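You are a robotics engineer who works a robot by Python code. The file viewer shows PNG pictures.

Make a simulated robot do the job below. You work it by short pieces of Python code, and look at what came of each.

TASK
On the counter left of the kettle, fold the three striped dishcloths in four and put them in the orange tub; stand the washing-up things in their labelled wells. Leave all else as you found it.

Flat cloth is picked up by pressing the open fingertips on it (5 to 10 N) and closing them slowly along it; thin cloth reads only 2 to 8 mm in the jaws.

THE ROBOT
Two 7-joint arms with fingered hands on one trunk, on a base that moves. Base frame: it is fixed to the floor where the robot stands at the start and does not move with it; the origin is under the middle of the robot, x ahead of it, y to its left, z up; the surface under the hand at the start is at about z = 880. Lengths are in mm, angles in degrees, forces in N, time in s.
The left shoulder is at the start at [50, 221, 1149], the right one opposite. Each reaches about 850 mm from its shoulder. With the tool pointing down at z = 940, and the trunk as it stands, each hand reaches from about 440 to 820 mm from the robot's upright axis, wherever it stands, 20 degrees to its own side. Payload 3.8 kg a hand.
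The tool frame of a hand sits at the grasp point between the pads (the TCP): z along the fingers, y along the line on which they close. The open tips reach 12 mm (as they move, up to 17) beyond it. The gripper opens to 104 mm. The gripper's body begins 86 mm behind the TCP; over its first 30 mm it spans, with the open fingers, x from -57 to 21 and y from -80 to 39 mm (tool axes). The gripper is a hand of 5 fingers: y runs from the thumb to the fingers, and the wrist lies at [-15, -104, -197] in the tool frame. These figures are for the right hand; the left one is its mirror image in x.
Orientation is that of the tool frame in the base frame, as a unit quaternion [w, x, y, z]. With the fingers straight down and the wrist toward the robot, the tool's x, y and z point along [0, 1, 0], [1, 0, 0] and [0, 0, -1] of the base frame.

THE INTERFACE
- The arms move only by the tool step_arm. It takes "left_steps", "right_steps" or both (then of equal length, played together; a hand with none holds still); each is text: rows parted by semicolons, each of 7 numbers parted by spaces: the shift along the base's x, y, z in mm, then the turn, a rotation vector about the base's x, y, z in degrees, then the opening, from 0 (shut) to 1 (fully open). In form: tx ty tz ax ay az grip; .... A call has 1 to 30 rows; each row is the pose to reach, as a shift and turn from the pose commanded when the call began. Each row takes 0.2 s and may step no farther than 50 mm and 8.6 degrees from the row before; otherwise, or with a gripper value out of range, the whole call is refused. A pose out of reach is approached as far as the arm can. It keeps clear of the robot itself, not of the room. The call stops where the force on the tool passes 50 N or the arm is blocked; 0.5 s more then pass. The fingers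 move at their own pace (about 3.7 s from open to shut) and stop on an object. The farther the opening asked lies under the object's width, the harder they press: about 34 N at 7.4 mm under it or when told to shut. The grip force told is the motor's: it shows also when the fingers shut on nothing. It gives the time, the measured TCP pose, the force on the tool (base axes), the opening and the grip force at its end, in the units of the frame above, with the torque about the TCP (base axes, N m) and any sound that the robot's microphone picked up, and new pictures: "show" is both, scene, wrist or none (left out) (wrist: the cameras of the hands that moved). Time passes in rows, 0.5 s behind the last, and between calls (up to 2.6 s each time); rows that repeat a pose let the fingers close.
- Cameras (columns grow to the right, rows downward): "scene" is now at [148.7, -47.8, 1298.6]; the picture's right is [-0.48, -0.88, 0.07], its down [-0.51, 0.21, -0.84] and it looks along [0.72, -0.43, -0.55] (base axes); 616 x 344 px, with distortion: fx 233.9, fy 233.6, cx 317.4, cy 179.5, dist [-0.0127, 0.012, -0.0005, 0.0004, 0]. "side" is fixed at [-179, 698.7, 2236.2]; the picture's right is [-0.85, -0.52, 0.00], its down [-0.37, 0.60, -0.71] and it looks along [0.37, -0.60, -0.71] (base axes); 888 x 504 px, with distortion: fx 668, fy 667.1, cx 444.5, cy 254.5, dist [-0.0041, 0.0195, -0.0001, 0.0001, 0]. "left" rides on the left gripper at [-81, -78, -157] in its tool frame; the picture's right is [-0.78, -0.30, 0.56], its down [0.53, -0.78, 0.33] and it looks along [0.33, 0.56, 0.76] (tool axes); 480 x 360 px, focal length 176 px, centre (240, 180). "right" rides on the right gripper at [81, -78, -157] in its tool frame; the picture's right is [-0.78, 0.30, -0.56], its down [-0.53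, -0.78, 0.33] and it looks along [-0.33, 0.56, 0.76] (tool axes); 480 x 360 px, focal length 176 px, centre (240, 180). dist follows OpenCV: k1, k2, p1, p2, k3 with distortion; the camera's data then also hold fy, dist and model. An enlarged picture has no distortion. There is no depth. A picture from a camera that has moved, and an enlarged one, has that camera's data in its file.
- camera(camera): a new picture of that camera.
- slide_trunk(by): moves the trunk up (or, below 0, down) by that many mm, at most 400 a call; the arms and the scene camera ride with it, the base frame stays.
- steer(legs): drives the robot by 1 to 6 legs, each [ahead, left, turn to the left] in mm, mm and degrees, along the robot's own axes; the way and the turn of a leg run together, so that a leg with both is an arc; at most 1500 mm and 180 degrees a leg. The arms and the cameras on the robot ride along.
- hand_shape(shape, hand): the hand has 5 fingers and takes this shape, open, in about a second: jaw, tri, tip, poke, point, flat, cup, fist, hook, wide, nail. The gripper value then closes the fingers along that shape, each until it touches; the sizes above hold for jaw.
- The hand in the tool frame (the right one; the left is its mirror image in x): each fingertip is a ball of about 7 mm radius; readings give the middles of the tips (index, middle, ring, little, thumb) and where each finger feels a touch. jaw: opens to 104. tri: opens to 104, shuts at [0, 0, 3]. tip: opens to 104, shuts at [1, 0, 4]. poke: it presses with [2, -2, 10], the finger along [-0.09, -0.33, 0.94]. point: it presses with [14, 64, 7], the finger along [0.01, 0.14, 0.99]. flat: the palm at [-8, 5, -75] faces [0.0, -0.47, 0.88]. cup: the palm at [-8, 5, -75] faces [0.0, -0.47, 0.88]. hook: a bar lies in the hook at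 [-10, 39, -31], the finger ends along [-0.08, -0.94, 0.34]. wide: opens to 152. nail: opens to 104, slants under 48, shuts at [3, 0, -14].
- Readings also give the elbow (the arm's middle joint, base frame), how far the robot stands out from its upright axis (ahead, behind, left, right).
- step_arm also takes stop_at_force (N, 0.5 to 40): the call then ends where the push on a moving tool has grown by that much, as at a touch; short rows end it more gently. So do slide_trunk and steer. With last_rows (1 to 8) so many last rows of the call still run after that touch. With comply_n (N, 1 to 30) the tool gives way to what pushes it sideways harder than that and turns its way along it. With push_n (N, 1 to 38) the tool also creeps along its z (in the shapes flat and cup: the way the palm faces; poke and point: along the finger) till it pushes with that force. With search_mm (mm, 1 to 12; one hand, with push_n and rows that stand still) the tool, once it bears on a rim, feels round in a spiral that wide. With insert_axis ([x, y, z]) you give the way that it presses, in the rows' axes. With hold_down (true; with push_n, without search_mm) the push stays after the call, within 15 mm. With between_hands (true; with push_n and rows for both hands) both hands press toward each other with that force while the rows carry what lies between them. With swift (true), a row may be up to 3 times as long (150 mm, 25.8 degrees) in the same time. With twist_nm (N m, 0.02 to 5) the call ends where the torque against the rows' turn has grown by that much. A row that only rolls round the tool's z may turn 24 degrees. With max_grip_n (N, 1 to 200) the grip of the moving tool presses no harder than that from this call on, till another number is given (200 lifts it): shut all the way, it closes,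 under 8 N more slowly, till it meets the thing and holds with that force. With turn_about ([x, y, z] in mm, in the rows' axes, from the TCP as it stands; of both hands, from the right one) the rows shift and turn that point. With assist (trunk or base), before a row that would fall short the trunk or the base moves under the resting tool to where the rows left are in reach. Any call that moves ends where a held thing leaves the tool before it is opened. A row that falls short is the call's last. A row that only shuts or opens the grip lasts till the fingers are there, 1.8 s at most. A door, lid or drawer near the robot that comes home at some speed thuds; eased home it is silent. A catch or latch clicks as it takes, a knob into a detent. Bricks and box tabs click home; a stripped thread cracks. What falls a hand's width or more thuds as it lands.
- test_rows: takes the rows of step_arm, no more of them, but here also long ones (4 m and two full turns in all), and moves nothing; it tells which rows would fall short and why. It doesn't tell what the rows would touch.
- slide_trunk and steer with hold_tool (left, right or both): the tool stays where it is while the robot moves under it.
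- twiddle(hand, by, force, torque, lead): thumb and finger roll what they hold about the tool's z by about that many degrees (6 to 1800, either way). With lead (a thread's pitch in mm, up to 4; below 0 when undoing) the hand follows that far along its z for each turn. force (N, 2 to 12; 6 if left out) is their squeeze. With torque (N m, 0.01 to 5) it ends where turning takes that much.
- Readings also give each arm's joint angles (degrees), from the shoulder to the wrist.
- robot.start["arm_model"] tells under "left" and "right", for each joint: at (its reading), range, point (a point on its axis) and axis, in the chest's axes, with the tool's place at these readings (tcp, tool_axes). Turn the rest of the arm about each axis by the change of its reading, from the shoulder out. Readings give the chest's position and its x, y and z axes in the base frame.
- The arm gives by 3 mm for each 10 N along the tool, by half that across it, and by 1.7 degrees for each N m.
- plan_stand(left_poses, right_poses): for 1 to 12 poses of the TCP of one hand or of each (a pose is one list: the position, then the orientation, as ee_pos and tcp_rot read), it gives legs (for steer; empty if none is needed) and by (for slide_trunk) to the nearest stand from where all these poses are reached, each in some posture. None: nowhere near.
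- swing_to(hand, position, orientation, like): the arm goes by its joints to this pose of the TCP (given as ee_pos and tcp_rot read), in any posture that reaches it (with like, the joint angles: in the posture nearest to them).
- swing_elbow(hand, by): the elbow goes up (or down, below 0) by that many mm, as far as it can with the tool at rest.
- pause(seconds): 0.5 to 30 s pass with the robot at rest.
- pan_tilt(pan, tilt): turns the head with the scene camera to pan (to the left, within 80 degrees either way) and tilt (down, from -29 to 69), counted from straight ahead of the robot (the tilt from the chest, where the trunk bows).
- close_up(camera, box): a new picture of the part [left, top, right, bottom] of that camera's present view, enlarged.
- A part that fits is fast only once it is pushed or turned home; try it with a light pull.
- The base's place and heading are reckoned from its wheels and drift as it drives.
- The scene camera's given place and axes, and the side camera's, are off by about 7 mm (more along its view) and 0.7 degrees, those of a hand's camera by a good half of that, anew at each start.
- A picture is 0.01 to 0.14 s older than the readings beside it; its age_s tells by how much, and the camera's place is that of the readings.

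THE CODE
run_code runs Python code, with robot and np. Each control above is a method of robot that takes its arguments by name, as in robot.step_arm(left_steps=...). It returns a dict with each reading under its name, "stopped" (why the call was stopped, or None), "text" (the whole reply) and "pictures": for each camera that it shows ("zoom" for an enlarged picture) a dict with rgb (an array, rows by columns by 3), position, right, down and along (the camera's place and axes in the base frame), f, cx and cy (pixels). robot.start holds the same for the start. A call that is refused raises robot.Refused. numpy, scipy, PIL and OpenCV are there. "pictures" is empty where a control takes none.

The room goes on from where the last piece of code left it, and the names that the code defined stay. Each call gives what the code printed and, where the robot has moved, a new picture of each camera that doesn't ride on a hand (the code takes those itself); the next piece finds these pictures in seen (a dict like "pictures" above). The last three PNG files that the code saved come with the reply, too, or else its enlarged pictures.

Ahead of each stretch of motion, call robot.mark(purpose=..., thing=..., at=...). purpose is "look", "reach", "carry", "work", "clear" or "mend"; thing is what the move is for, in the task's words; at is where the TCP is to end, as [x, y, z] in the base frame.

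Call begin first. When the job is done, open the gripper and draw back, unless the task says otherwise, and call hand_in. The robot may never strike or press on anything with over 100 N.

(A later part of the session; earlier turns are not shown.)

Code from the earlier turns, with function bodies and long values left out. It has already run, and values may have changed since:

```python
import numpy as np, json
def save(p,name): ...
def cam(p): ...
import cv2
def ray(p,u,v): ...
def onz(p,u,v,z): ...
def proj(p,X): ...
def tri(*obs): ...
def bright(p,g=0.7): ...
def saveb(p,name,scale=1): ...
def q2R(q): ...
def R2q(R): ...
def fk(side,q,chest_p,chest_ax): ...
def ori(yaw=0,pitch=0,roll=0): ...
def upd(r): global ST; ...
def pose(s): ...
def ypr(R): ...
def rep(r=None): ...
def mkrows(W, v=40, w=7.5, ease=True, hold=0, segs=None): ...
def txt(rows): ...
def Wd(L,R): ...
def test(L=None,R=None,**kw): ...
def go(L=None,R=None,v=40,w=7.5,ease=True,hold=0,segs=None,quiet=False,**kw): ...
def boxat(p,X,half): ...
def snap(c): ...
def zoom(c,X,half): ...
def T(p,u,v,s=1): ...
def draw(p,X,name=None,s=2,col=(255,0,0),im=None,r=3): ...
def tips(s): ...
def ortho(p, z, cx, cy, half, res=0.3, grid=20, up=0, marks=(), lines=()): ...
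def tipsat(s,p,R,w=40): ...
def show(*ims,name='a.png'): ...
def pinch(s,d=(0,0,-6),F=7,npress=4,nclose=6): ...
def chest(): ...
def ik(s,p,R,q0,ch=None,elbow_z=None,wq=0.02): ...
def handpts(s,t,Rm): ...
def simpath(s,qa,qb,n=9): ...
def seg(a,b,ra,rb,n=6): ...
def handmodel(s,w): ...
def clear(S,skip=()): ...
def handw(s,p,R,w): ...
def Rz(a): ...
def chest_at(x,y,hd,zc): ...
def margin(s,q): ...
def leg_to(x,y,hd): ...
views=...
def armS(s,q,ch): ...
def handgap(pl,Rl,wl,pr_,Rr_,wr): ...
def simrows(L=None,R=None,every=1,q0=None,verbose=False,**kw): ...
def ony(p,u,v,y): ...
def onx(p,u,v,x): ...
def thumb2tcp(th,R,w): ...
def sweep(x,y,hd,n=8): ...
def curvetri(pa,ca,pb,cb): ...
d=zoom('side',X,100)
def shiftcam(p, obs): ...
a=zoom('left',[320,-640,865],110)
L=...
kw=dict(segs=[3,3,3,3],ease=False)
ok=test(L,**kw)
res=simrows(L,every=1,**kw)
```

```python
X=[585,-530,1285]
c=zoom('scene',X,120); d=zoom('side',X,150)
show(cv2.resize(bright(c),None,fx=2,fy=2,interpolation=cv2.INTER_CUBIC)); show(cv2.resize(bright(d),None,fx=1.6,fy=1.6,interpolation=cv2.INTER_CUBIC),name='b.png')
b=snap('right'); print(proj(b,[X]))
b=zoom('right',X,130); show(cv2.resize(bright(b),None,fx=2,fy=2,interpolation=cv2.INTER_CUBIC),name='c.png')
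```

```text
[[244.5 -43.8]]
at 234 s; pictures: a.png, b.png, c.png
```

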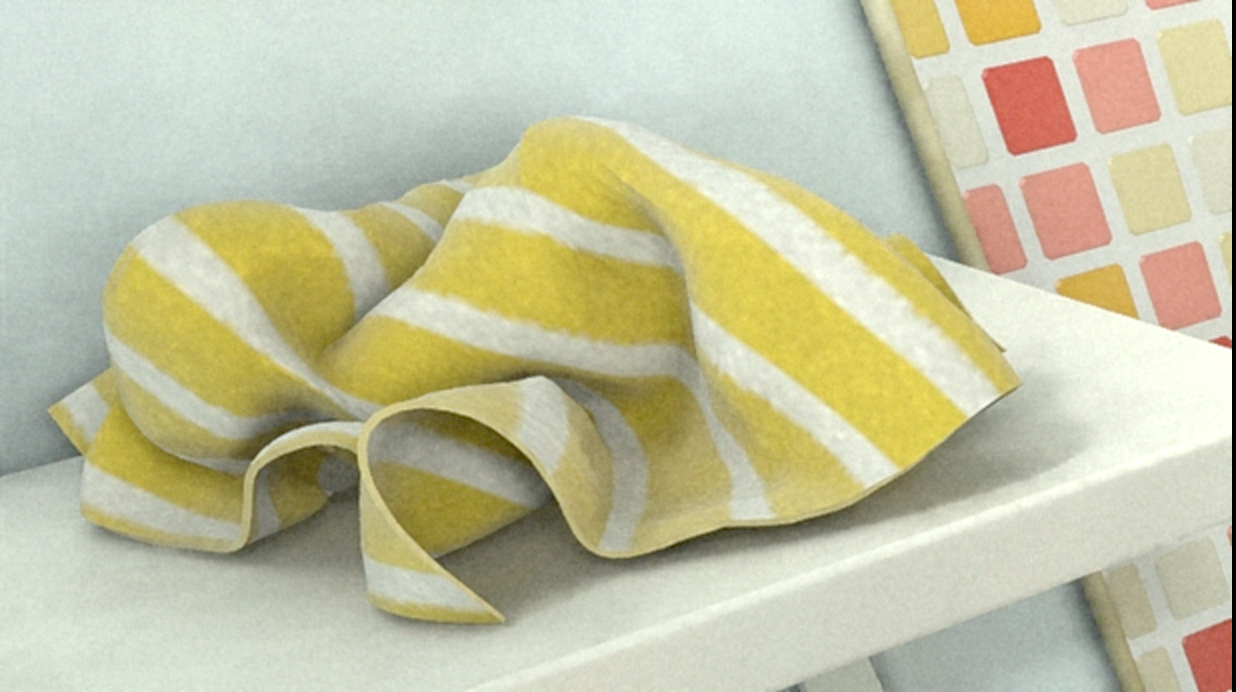

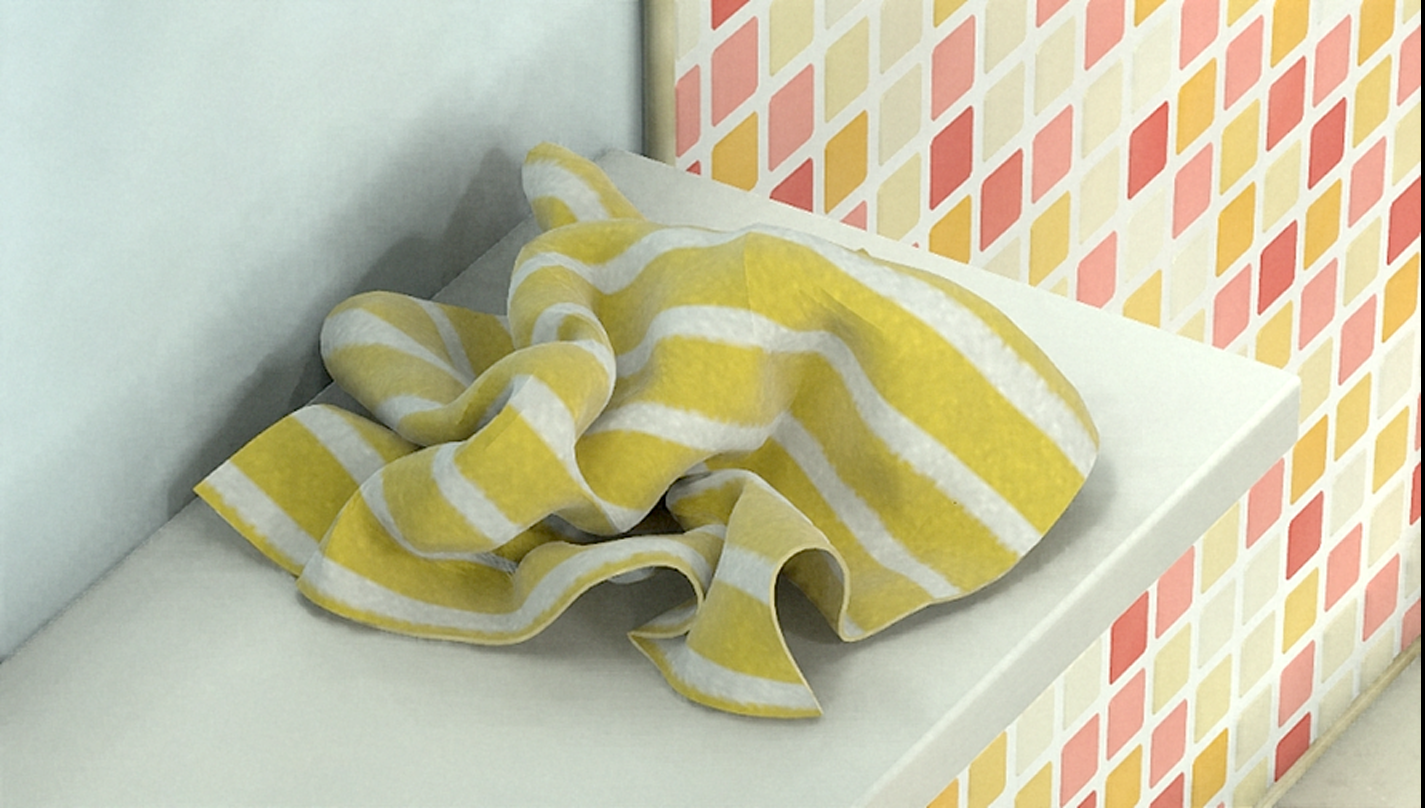

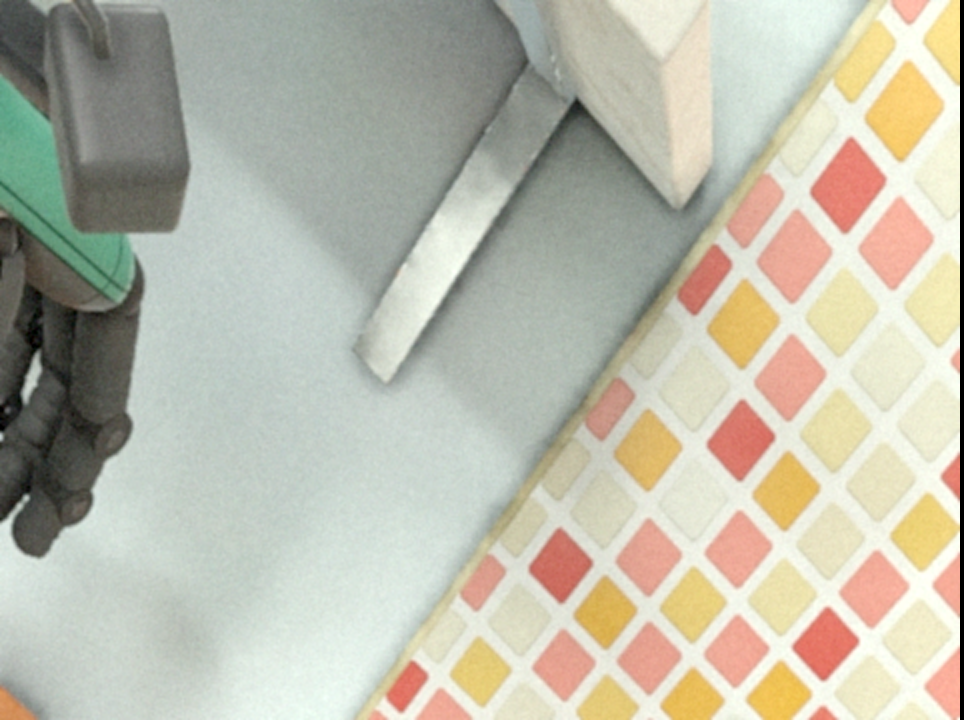

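```python
X=[585,-530,1285]
c=zoom('scene',X,120); d=zoom('side',X,150)
for n,uc,ud in [('A',(503,620),(822,714)),('foot',(600,553),(848,640)),('archtop',(450,385),(808,549)),('Rturn',(1020,383),(1098,452)),('leftedge1',(368,592),(630,633)),('D',(50,410),(195,488))]:
    print(n,tri(T(c,*uc,2),T(d,*ud,1.6)))
print('shelf corner',onz(d,1297/1.6,377/1.6,1260),'edge',onz(d,900/1.6,770/1.6,1260),onz(c,600/2,660/2,1260),onz(c,1200/2,455/2,1260))
print(pose('left'),pose('right')[0])
L=[((430,-530,1085),ori(-22,38),0.45),((400,-495,1230),ori(-28,48),0.55),((440,-470,1325),ori(-25,48),0.6)]
Rw=[((220,-790,1130),ori(15,24),0.45),((330,-745,1260),ori(25,30),0.55),((410,-700,1335),ori(35,36),0.6)]
kw=dict(v=36)
ok=test(L,Rw,**kw); res=simrows(L,Rw,every=2,verbose=True,**kw); print(res)
for l,r_ in zip(L,Rw): print(handgap(np.array(l[0]),l[1],60,np.array(r_[0]),r_[1],60))
```

```text
A (array([ 521.4, -471. , 1266.6]), [0.7, 0.7])
foot (array([ 528. , -492.1, 1269.7]), [0.6, 0.6])
archtop (array([ 531.8, -483.4, 1298.5]), [2.9, 2.9])
Rturn (array([ 511.5, -568. , 1279.9]), [2.1, 2.1])
leftedge1 (array([ 567.5, -468.7, 1265.5]), [3.9, 3.9])
D (array([ 668.8, -459.3, 1275.6]), [0.2, 0.2])
shelf corner [ 502.3 -638.6 1260. ] edge [ 502.  -469.6 1260. ] [ 510.4 -478.8 1260. ] [ 506.4 -597.7 1260. ]
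(array([ 503.4, -555.3, 1029.8]), Rotation.from_matrix(array([[ 0.2,  0.9,  0.4],
                            [ 1. , -0.2, -0.1],
                            [-0. ,  0.4, -0.9]]))) [ 149.5 -800.2 1060.8]
12 rows: every row is in reach
0 [ 487. -551. 1038.] [ 34.  17. -48. 103. -25. -92.  68.] [ 328. -175. 1074.] 0
2 [ 436. -533. 1076.] [ 31.  23. -55. 118. -33. -93.  68.] [ 330. -144. 1068.] 0
4 [ 414. -517. 1130.] [ 32.  26. -56. 128. -36. -95.  64.] [ 340. -133. 1075.] 0
6 [ 402. -503. 1195.] [ 35.  27. -54. 136. -35. -98.  57.] [ 353. -140. 1087.] 0
8 [ 404. -488. 1258.] [  41.   24.  -49.  140.  -28. -103.   49.] [ 367. -164. 1105.] 0
10 [ 431. -474. 1312.] [  48.   23.  -40.  139.  -21. -106.   43.] [ 383. -183. 1130.] 0
11 [ 440. -470. 1325.] [  50.   23.  -38.  138.  -19. -107.   41.] [ 387. -187. 1138.] 0
left arm [('ushelf', (99, 11)), ('powder', (128, 8))] hand [('ushelf', (63, 8, 18)), ('tubF', (76, 0, 36)), ('brk2', (90, 0, 3))] mrg 4 elb [ 387. -187. 1138.]
0 [ 162. -799. 1072.] [ 41.  84. -52. 104. 133. -36. -62.] [-291. -691. 1275.] 0
2 [ 210. -792. 1119.] [ 52.  75. -52. 100. 125. -45. -53.] [-253. -708. 1254.] 0
4 [ 258. -778. 1175.] [ 62.  65. -52.  94. 120. -52. -47.] [-206. -723. 1248.] 0
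6 [ 304. -758. 1231.] [ 70.  56. -53.  88. 119. -57. -44.] [-155. -732. 1254.] 0
8 [ 352. -734. 1283.] [ 78.  45. -53.  78. 119. -62. -44.] [ -96. -732. 1268.] 0
10 [ 398. -707. 1325.] [ 84.  33. -53.  66. 121. -66. -48.] [ -37. -719. 1287.] 0
11 [ 410. -700. 1335.] [ 85.  30. -52.  61. 122. -67. -50.] [ -21. -713. 1293.] 0
right arm [('kettle', (211, 0)), ('glass', (257, 0))] hand [('ushelf', (115, 11, 9)), ('glass', (148, 0, 27)), ('counter', (173, 0, 36))] mrg 31 elb [ -21. -713. 1293.]
{'left': (99, 63), 'right': (211, 115)}
(np.float64(198.0), (np.int64(65), np.int64(2)))
(np.float64(206.0), (np.int64(0), np.int64(0)))
(np.float64(176.0), (np.int64(0), np.int64(0)))
at 234 s; pictures: scene, side, 865_zoom.png, 867_zoom.png
```

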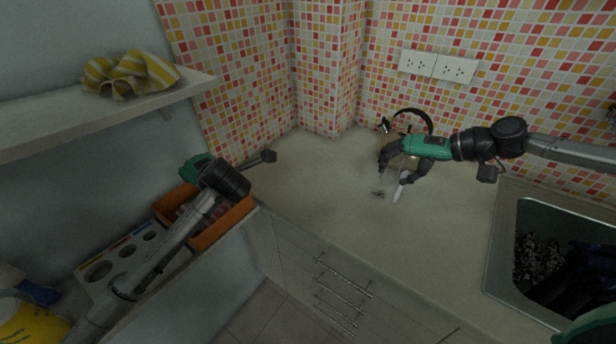

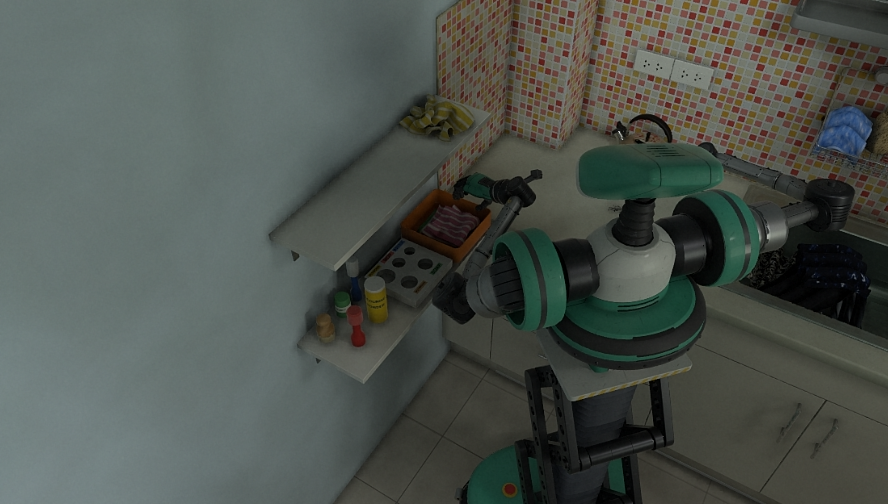

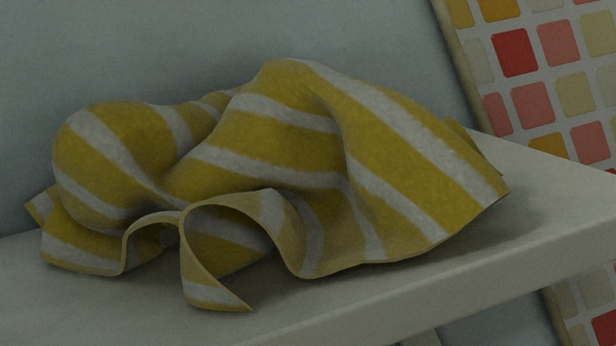

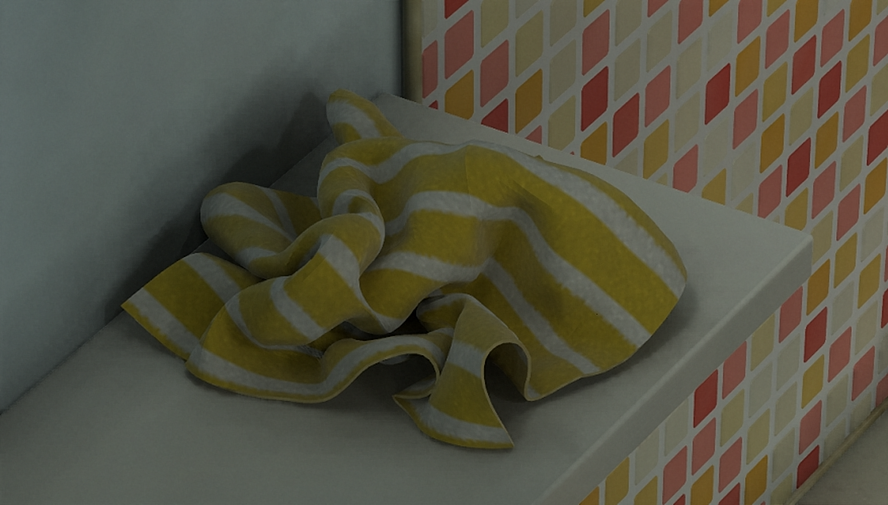

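```python
L=[((430,-590,1075),ori(-26,32),0.45),((345,-635,1205),ori(-44,42),0.55),((284,-662,1325),ori(-52,48),0.6)]
Rw=[((150,-812,1110),ori(8,24),0.45),((148,-832,1225),ori(10,30),0.55),((150,-848,1335),ori(12,34),0.6)]
kw=dict(v=36)
ok=test(L,Rw,**kw); res=simrows(L,Rw,every=2,verbose=True,**kw); print(res)
gaps=[handgap(np.array(l[0]),l[1],60,np.array(r_[0]),r_[1],60)[0] for l,r_ in zip(L,Rw)]; print(gaps)
if ok and min(res['left'])>45 and min(res['right'])>45 and min(gaps)>40:
    robot.mark(purpose='reach',thing='yellow striped dishcloth',at=[440,-470,1325])
    go(L,Rw,**kw)
    if sweep(2,-273,-12)>35:
        r=robot.steer(legs=[leg_to(2,-273,-12)]); rep(r)
        views([560,-530,1280],130,150,130)
```

```text
12 rows: every row is in reach
0 [ 489. -562. 1036.] [ 35.  16. -48. 100. -23. -91.  67.] [ 328. -185. 1077.] 0
2 [ 436. -587. 1070.] [ 36.  16. -53. 108. -26. -89.  65.] [ 326. -187. 1076.] 0
4 [ 392. -610. 1122.] [ 39.  14. -56. 114. -26. -88.  60.] [ 331. -200. 1084.] 0
6 [ 355. -630. 1187.] [ 44.  11. -56. 117. -22. -87.  54.] [ 336. -224. 1100.] 0
8 [ 320. -647. 1250.] [ 50.   6. -56. 118. -19. -89.  50.] [ 334. -258. 1122.] 0
10 [ 291. -659. 1310.] [ 56.   0. -54. 117. -16. -91.  46.] [ 328. -293. 1150.] 0
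11 [ 284. -662. 1325.] [ 58.  -1. -53. 116. -16. -91.  46.] [ 326. -302. 1158.] 0
left arm [('ushelf', (139, 11)), ('powder', (152, 0))] hand [('tubF', (75, 0, 36)), ('brk2', (87, 0, 14)), ('ushelf', (90, 4, 30))] mrg 22 elb [ 326. -302. 1158.]
0 [ 150. -802. 1069.] [ 40.  87. -52. 105. 137. -34. -65.] [-300. -686. 1284.] 0
2 [ 150. -811. 1105.] [ 42.  88. -50. 105. 138. -38. -63.] [-302. -685. 1291.] 0
4 [ 149. -820. 1153.] [ 45.  89. -47. 103. 140. -42. -61.] [-304. -684. 1297.] 0
6 [ 148. -829. 1209.] [ 49.  88. -43. 100. 141. -49. -58.] [-301. -686. 1299.] 0
8 [ 148. -838. 1266.] [ 55.  85. -39.  95. 138. -56. -53.] [-289. -694. 1294.] 0
10 [ 150. -846. 1321.] [ 64.  79. -38.  89. 134. -64. -47.] [-266. -706. 1290.] 0
11 [ 150. -848. 1335.] [ 66.  77. -37.  87. 133. -66. -46.] [-259. -710. 1289.] 0
right arm [('kettle', (216, 0)), ('glass', (261, 0))] hand [('glass', (143, 0, 27)), ('counter', (169, 0, 36)), ('kettle', (193, 0, 59))] mrg 23 elb [-259. -710. 1289.]
{'left': (139, 75), 'right': (216, 143)}
[np.float64(182.0), np.float64(217.0), np.float64(172.0)]
  | left joints allow a turn about the tool's z of: [240.0, -50.0]
  | right joints allow a turn about the tool's z of: [210.0, -60.0]
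L [ 285.3 -662.2 1325.2] ypr [-52.1  48.    0.1] F [-0.1, -0.5, 0.1] w 60.5 gf 0.2 elb [328.1, -301.0, 1158.0] q [58, -1, -53, 116, -16, -91, 46]
R [ 150.  -848.1 1335.2] ypr [12.  34.1  0.6] F [0.4, -0.4, 0.5] w 60.8 gf 0.1 elb [-257.1, -710.3, 1289.1] q [67, 77, -38, 87, 133, -66, -46]
t 236.9 base [-2.8, -270.2, -41.5] trunk [-373.0, 83.0] chest [-19.7, -251.2, 1302.2]
sweep [(('left', 'ushelf'), (80, 7, 36)), (('right', 'ushelf'), (109, 7, 9)), (('left', 'brk2'), (178, 6, 9)), (('right', 'brk2'), (191, 7, 9))]
L [ 445.2 -473.5 1325.1] ypr [-22.7  48.1   0. ] F [0.1, -0.4, 0.2] w 60.5 gf 0.1 elb [307.0, -137.9, 1157.9] q [58, -1, -53, 116, -16, -91, 46]
R [ 418.9 -701.5 1335.4] ypr [41.4 34.2  0.6] F [0.4, 0.2, 0.4] w 60.8 gf 0.0 elb [-2.9, -781.0, 1290.0] q [67, 77, -38, 87, 133, -66, -46]
t 238.9 base [5.0, -268.5, -12.0] trunk [-372.0, 84.0] chest [-21.9, -264.7, 1302.3]
at 239 s; pictures: scene, side, a.png, b.png
```

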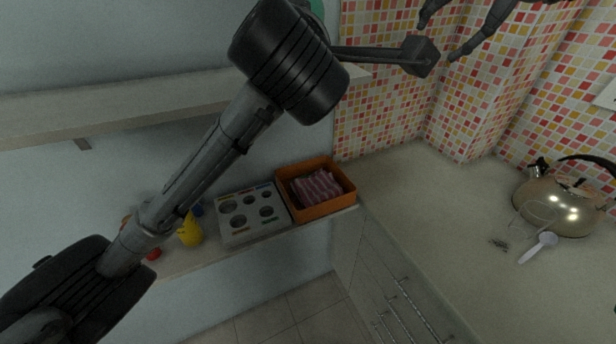

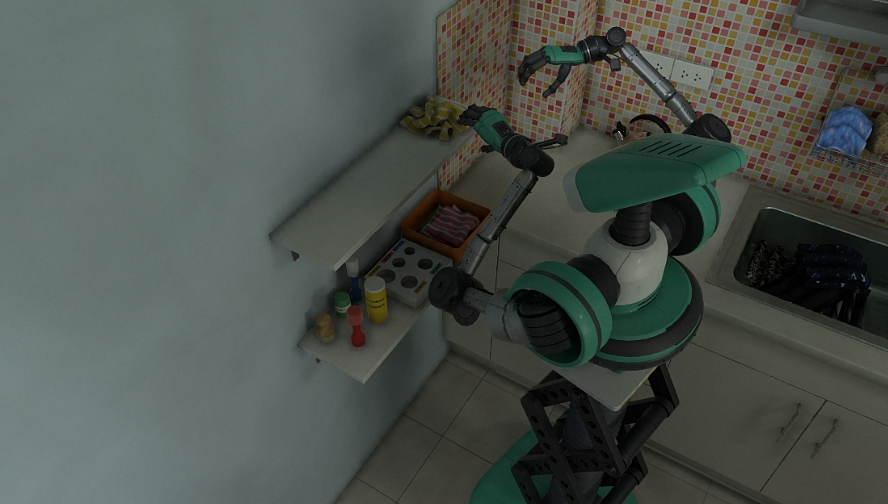

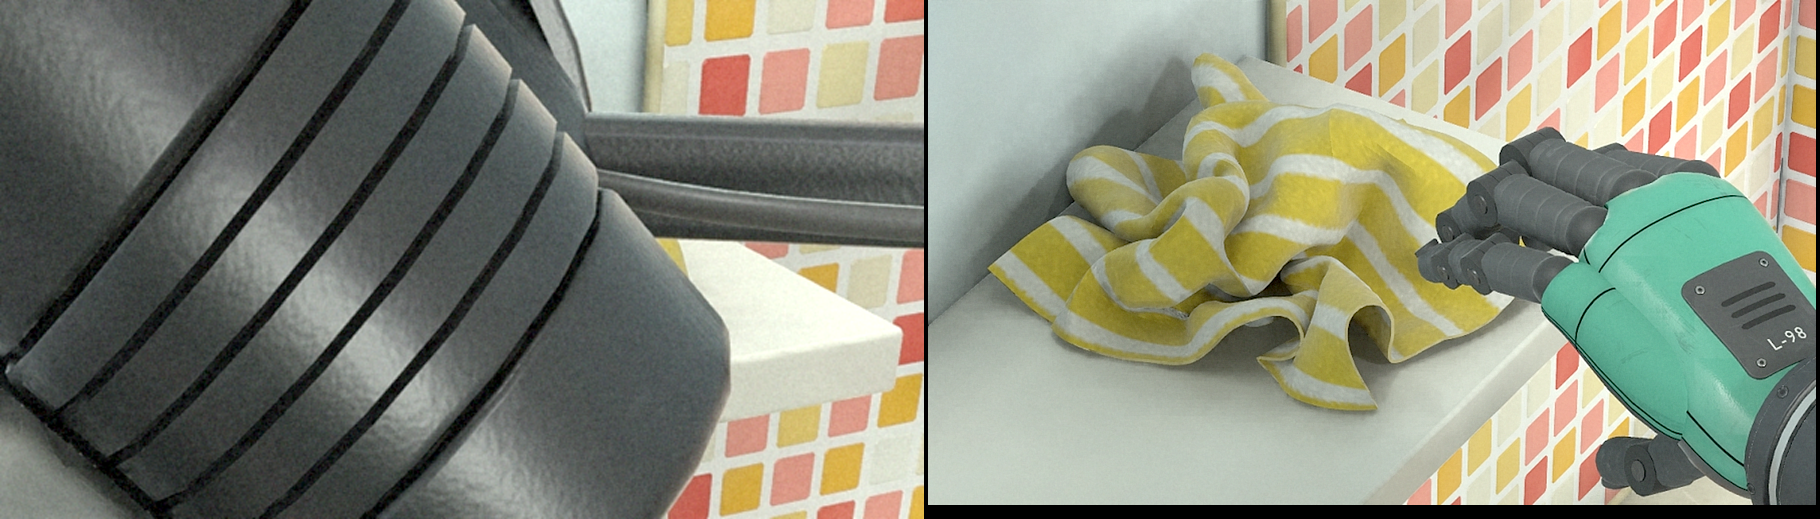

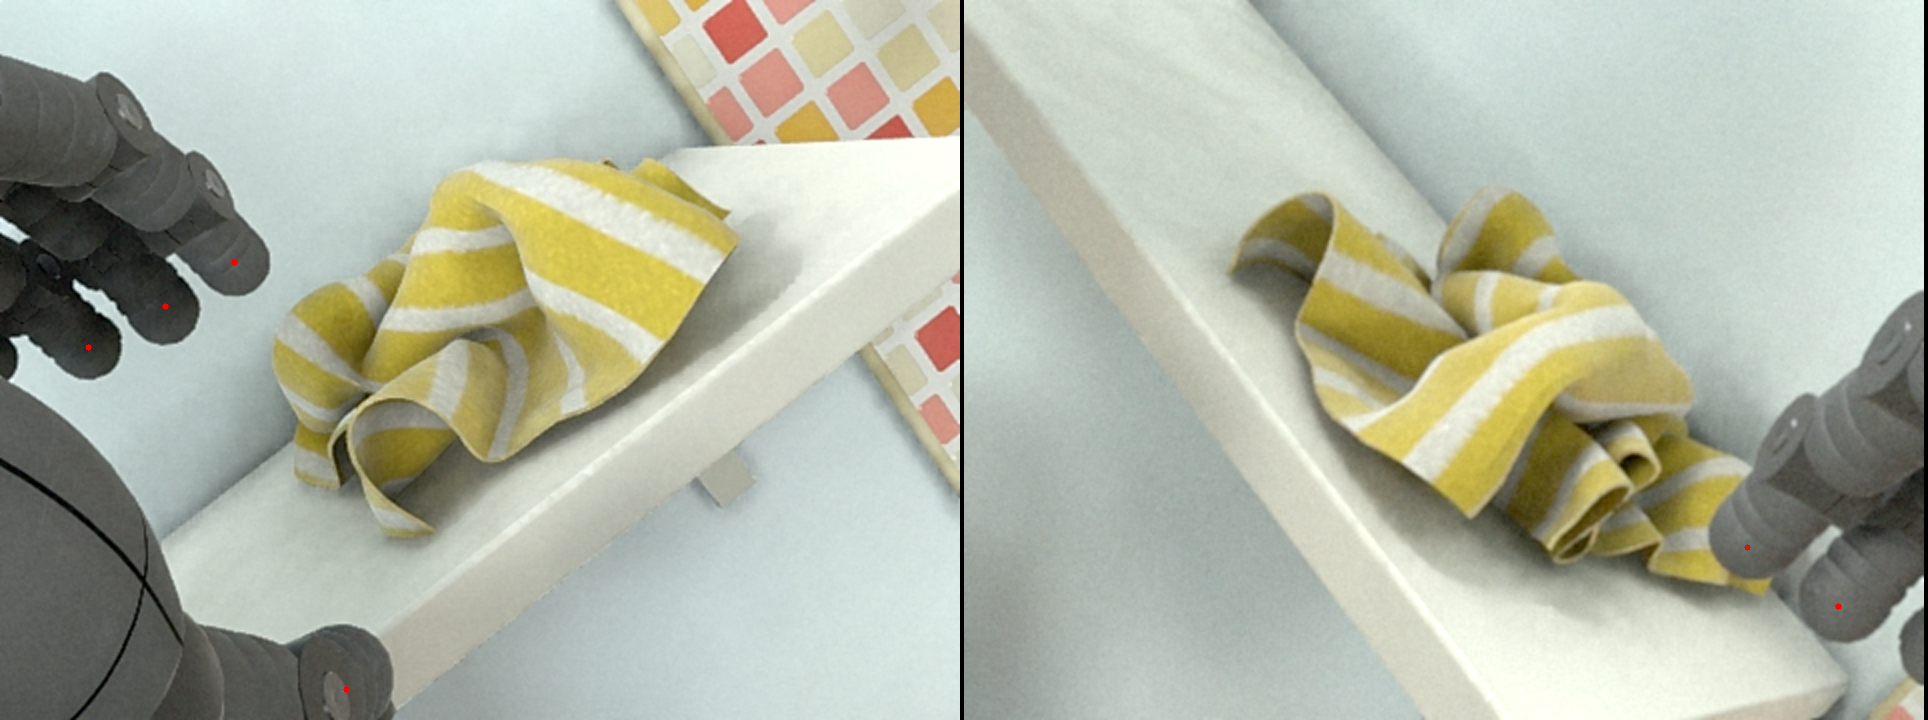

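```python
b=zoom('right',[560,-580,1275],75); a=zoom('left',[545,-570,1280],70)
show(cv2.resize(bright(b),None,fx=3,fy=3,interpolation=cv2.INTER_CUBIC)); show(cv2.resize(bright(a),None,fx=2.5,fy=2.5,interpolation=cv2.INTER_CUBIC),name='b.png')
```

```text
at 239 s; pictures: a.png, b.png
```

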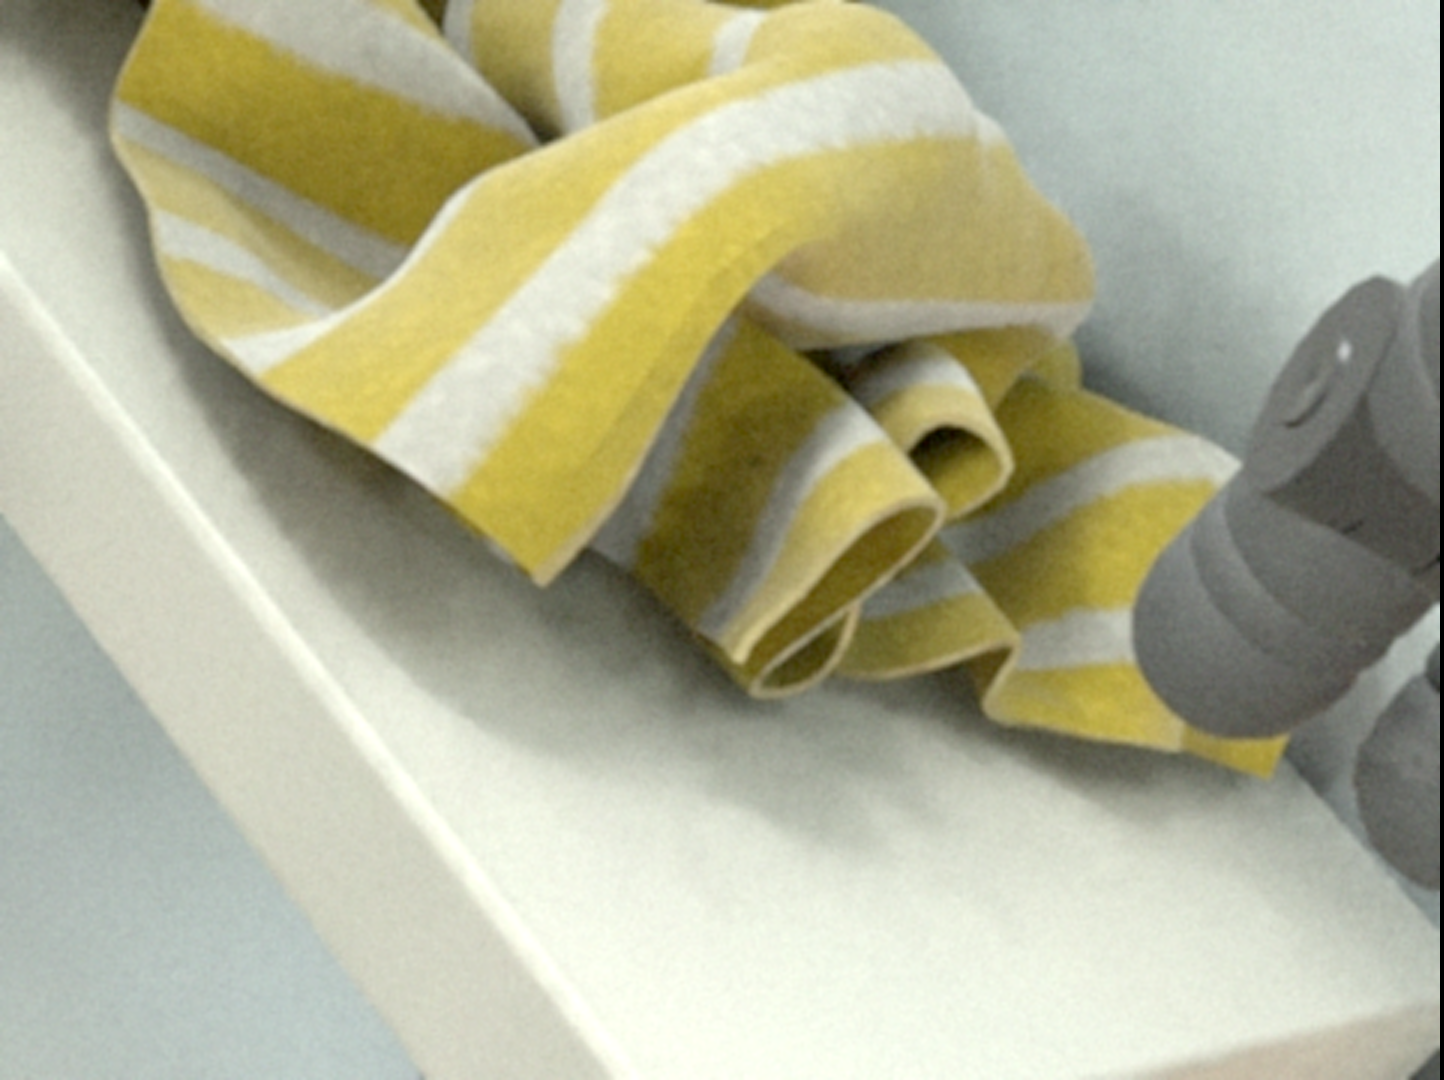

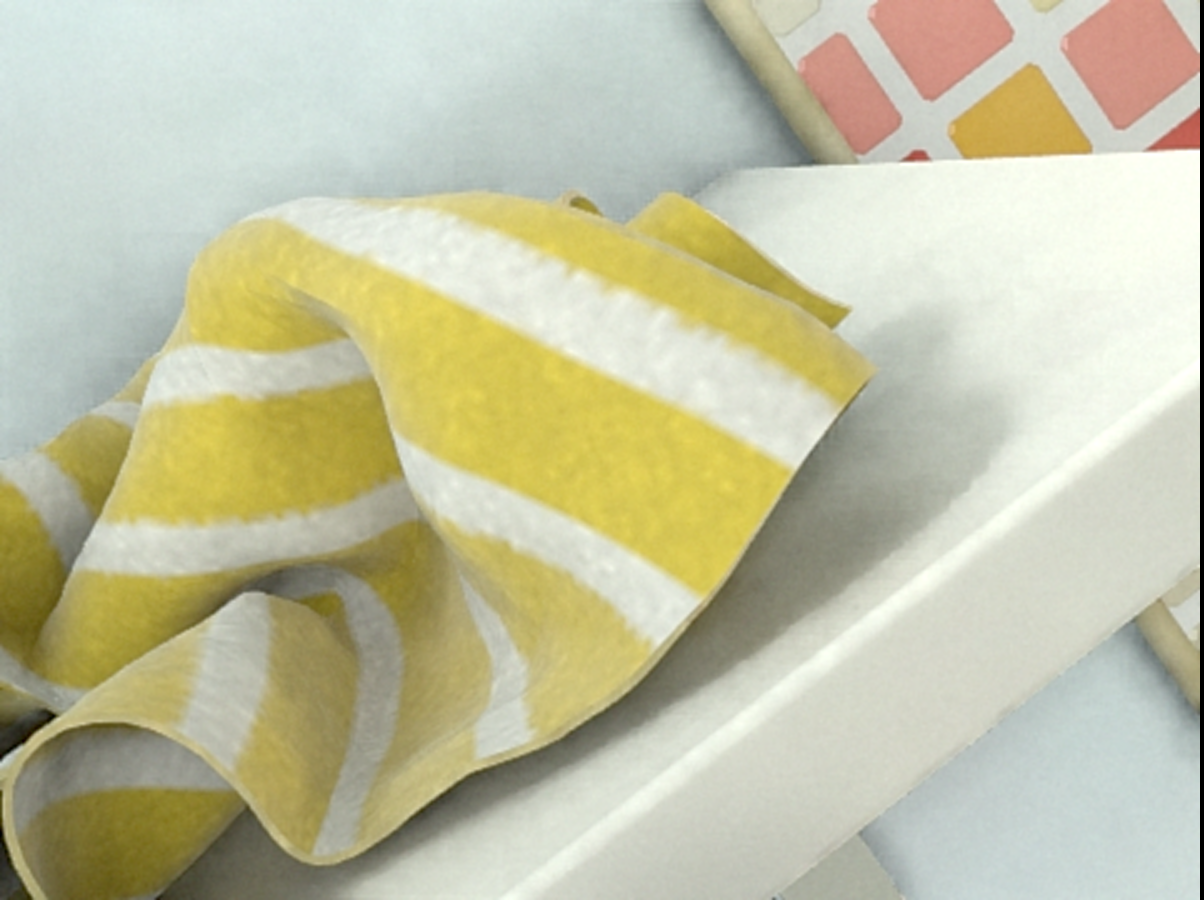

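```python
print('B',tri(T(a,850,310,2.5),T(b,740,660,3)),'turn',tri(T(a,877,372,2.5),T(b,542,586,3)))
X=[528,-478,1278]
a=zoom('left',X,50); b=zoom('right',X,55); d=zoom('side',X,70)
show(draw(a,[X]),draw(b,[X])); show(draw(d,[X],s=1),name='b.png')
```

```text
B (array([ 538.8, -600.9, 1277.9]), [0.6, 0.6]) turn (array([ 517.5, -590.7, 1277.8]), [0.5, 0.5])
at 239 s; pictures: a.png, b.png
```

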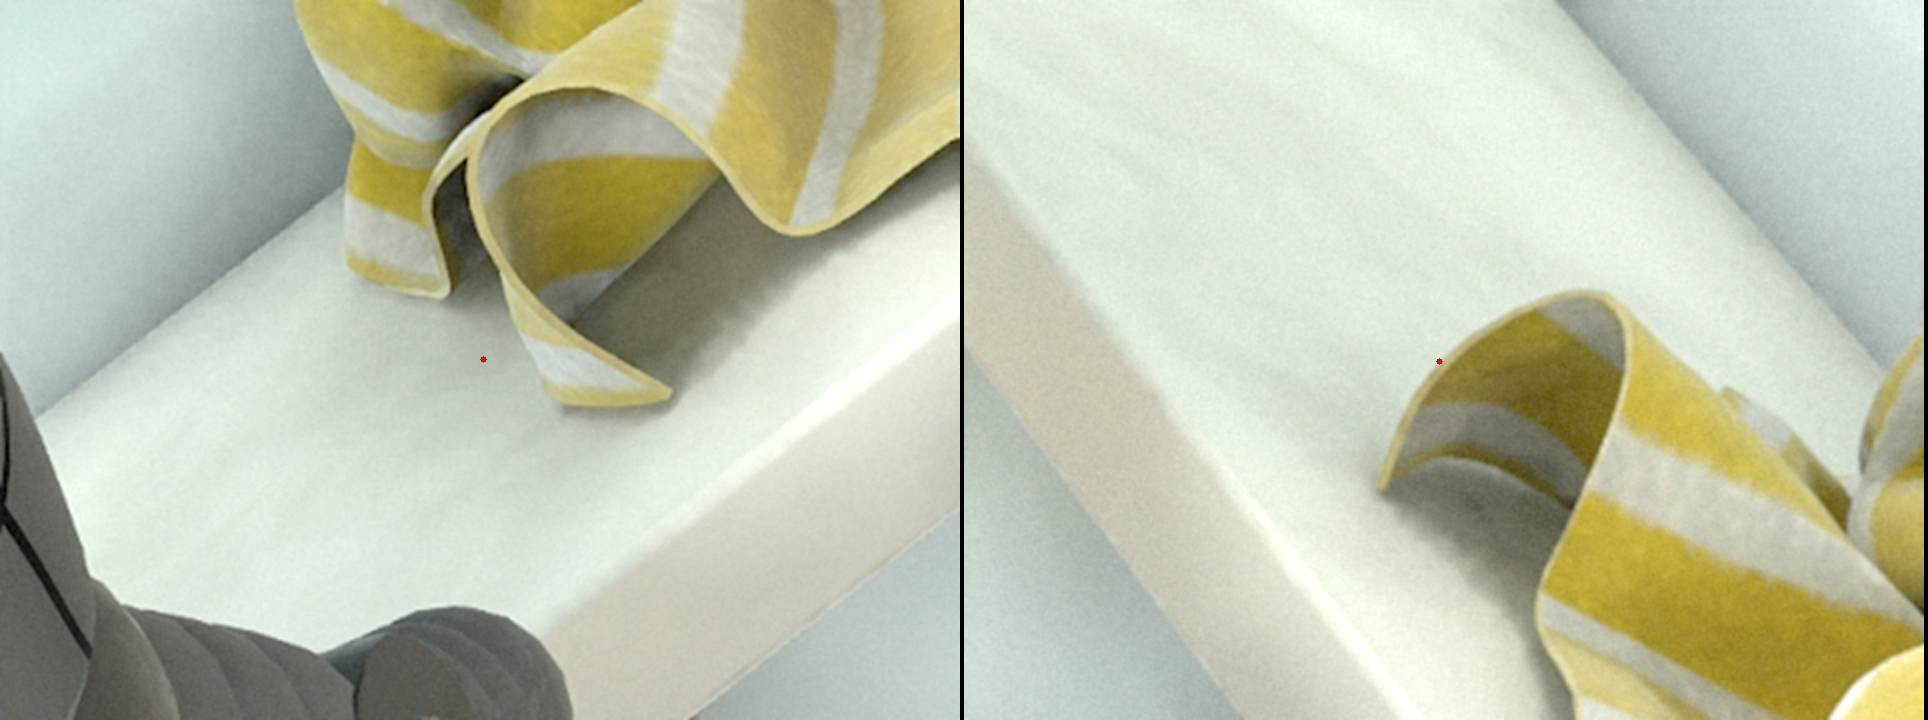

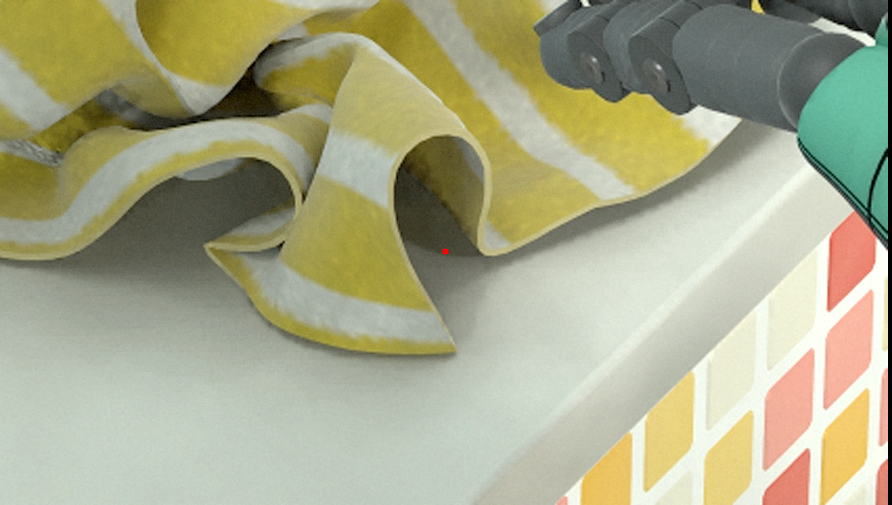

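```python
print('A',tri(T(a,670,396,2),T(b,1383-964,490,2)),tri(T(a,670,396,2),T(d,455,352)))
ca=np.array([(620,365),(560,325),(505,265),(474,195),(490,125),(545,94),(600,90),(660,108),(715,155),(760,212),(800,233)])/2
cb=(np.array([(1383,490),(1397,435),(1430,375),(1480,332),(1540,302),(1585,292),(1618,305),(1628,345),(1615,420),(1588,490),(1555,560),(1538,610),(1548,655)])-[964,0])/2
for r_ in curvetri(a,ca,b,cb): print(r_)
print('left edge on shelf',[onz(a,u/2,v/2,1261).round(0).tolist() for u,v in [(670,398),(620,406),(565,402),(580,315),(640,250),(715,182)]])
print('shelf edge',[onz(a,u/2,v/2,1260).round(0).tolist() for u,v in [(560,615),(760,455),(940,315)]],[onz(b,u/2,v/2,1260).round(0).tolist() for u,v in [(230,440),(400,670)]])
print('side left edge',[onz(d,u,v,1261).round(0).tolist() for u,v in [(455,352),(370,352),(300,338),(250,300),(207,246)]])
```

```text
A (array([ 517.9, -491. , 1267. ]), [0.5, 0.5]) (array([ 532.9, -489.2, 1255.9]), [4.8, 4.8])
(array([ 550.2, -489.5, 1259.8]), [0.0, 0.0])
(array([ 551.2, -486.7, 1267.6]), [0.1, 0.1])
(array([ 522.4, -485.7, 1286.4]), [0.0, 0.0])
(array([ 525.4, -487.5, 1293.2]), [0.0, 0.0])
(array([ 532.9, -493.4, 1296.1]), [0.0, 0.0])
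(array([ 514.8, -499. , 1300.2]), [0.0, 0.0])
(array([ 525.4, -504.5, 1294. ]), [0.0, 0.0])
(array([ 500.6, -506.2, 1296.4]), [0.1, 0.1])
(array([ 497.5, -507.4, 1290.5]), [0.1, 0.1])
(array([ 498.3, -507.7, 1283.3]), [0.0, 0.0])
(array([ 525.8, -512.5, 1268.6]), [0.0, 0.0])
left edge on shelf [[531.0, -491.0, 1261.0], [538.0, -487.0, 1261.0], [549.0, -482.0, 1261.0], [568.0, -490.0, 1261.0], [573.0, -500.0, 1261.0], [576.0, -513.0, 1261.0]]
shelf edge [[508.0, -469.0, 1260.0], [508.0, -495.0, 1260.0], [508.0, -517.0, 1260.0]] [[506.0, -476.0, 1260.0], [505.0, -515.0, 1260.0]]
side left edge [[525.0, -476.0, 1261.0], [536.0, -469.0, 1261.0], [548.0, -466.0, 1261.0], [560.0, -471.0, 1261.0], [574.0, -480.0, 1261.0]]
at 239 s; pictures: none, as the robot has not moved
```

```python
print([onx(a,u,v,535).round(0).tolist() for u,v in ca])
Rg=ori(-12,58)*Rz(-28)
L=[(thumb2tcp((470,-490,1287),ori(-16,54)*Rz(-16),54),ori(-16,54)*Rz(-16),0.53),(thumb2tcp((510,-496,1277),Rg,47),Rg,0.46),(thumb2tcp((543,-498,1274),Rg,47),Rg,0.46)]
kw=dict(v=20,w=6,segs=[3,3,4])
ok=test(L,**kw); res=simrows(L,every=2,verbose=True,**kw); print(res, handgap(L[-1][0],Rg,47,*pose('right'),60))
print(tipsat('left',L[-1][0],Rg,47).round(0))
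if ok and res['left'][0]>40 and res['left'][1]>=2:
    robot.mark(purpose='reach',thing='yellow striped dishcloth',at=[float(x) for x in L[-1][0].round()])
    go(L,**kw); print(tips('left').round(0))
    views([540,-490,1280],70,80,55)
```

```text
[[535.0, -489.0, 1266.0], [535.0, -487.0, 1273.0], [535.0, -486.0, 1282.0], [535.0, -488.0, 1290.0], [535.0, -493.0, 1295.0], [535.0, -500.0, 1295.0], [535.0, -505.0, 1291.0], [535.0, -509.0, 1286.0], [535.0, -511.0, 1278.0], [535.0, -511.0, 1270.0], [535.0, -513.0, 1265.0]]
12 rows: every row is in reach
0 [ 451. -476. 1324.] [ 58.  -2. -54. 115. -18. -91.  48.] [ 304. -142. 1158.] 0
2 [ 472. -483. 1320.] [ 58.  -5. -57. 107. -28. -92.  58.] [ 298. -159. 1159.] 0
4 [ 497. -485. 1313.] [ 58.  -8. -58.  99. -37. -93.  69.] [ 292. -173. 1160.] 0
6 [ 521. -484. 1303.] [ 58. -11. -58.  91. -43. -95.  80.] [ 286. -186. 1162.] 0
8 [ 540. -484. 1300.] [ 59. -11. -57.  88. -43. -92.  82.] [ 289. -185. 1165.] 0
10 [ 554. -486. 1299.] [ 60. -11. -56.  85. -42. -90.  83.] [ 291. -185. 1169.] 0
11 [ 557. -486. 1299.] [ 60. -11. -56.  84. -42. -90.  83.] [ 291. -185. 1170.] 0
left arm [('ushelf', (136, 11)), ('powder', (210, 0))] hand [('ushelf', (6, 10, 36)), ('brk2', (93, 11, 36)), ('wall', (99, 11, 0))] mrg 12 elb [ 291. -185. 1170.]
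{'left': (136, 6)} (np.float64(95.0), (np.int64(65), np.int64(0)))
[[ 577. -481. 1323.]
 [ 577. -465. 1316.]
 [ 573. -450. 1313.]
 [ 563. -433. 1314.]
 [ 542. -498. 1275.]]
  | left joints allow a turn about the tool's z of: [240.0, -50.0]
L [ 558.  -486.  1299.2] ypr [ 32.8  48.7 -36.6] F [-0.2, -0.7, 0.4] w 48.0 gf 0.0 elb [335.9, -153.2, 1249.9] q [79, -2, -75, 84, -18, -99, 99]
R [ 419.9 -701.4 1335. ] ypr [41.4 34.1  0.6] F [0.9, 0.0, 0.7] w 60.8 gf 0.0 elb [-2.9, -781.0, 1290.0] q [67, 77, -38, 87, 133, -66, -46]
t 241.7 base [5.1, -268.5, -12.0] trunk [-372.0, 84.0] chest [-21.0, -264.6, 1302.1]
[[ 578. -480. 1323.]
 [ 578. -466. 1316.]
 [ 574. -449. 1312.]
 [ 564. -432. 1313.]
 [ 542. -498. 1274.]]
at 242 s; pictures: scene, side, a.png, b.png
```

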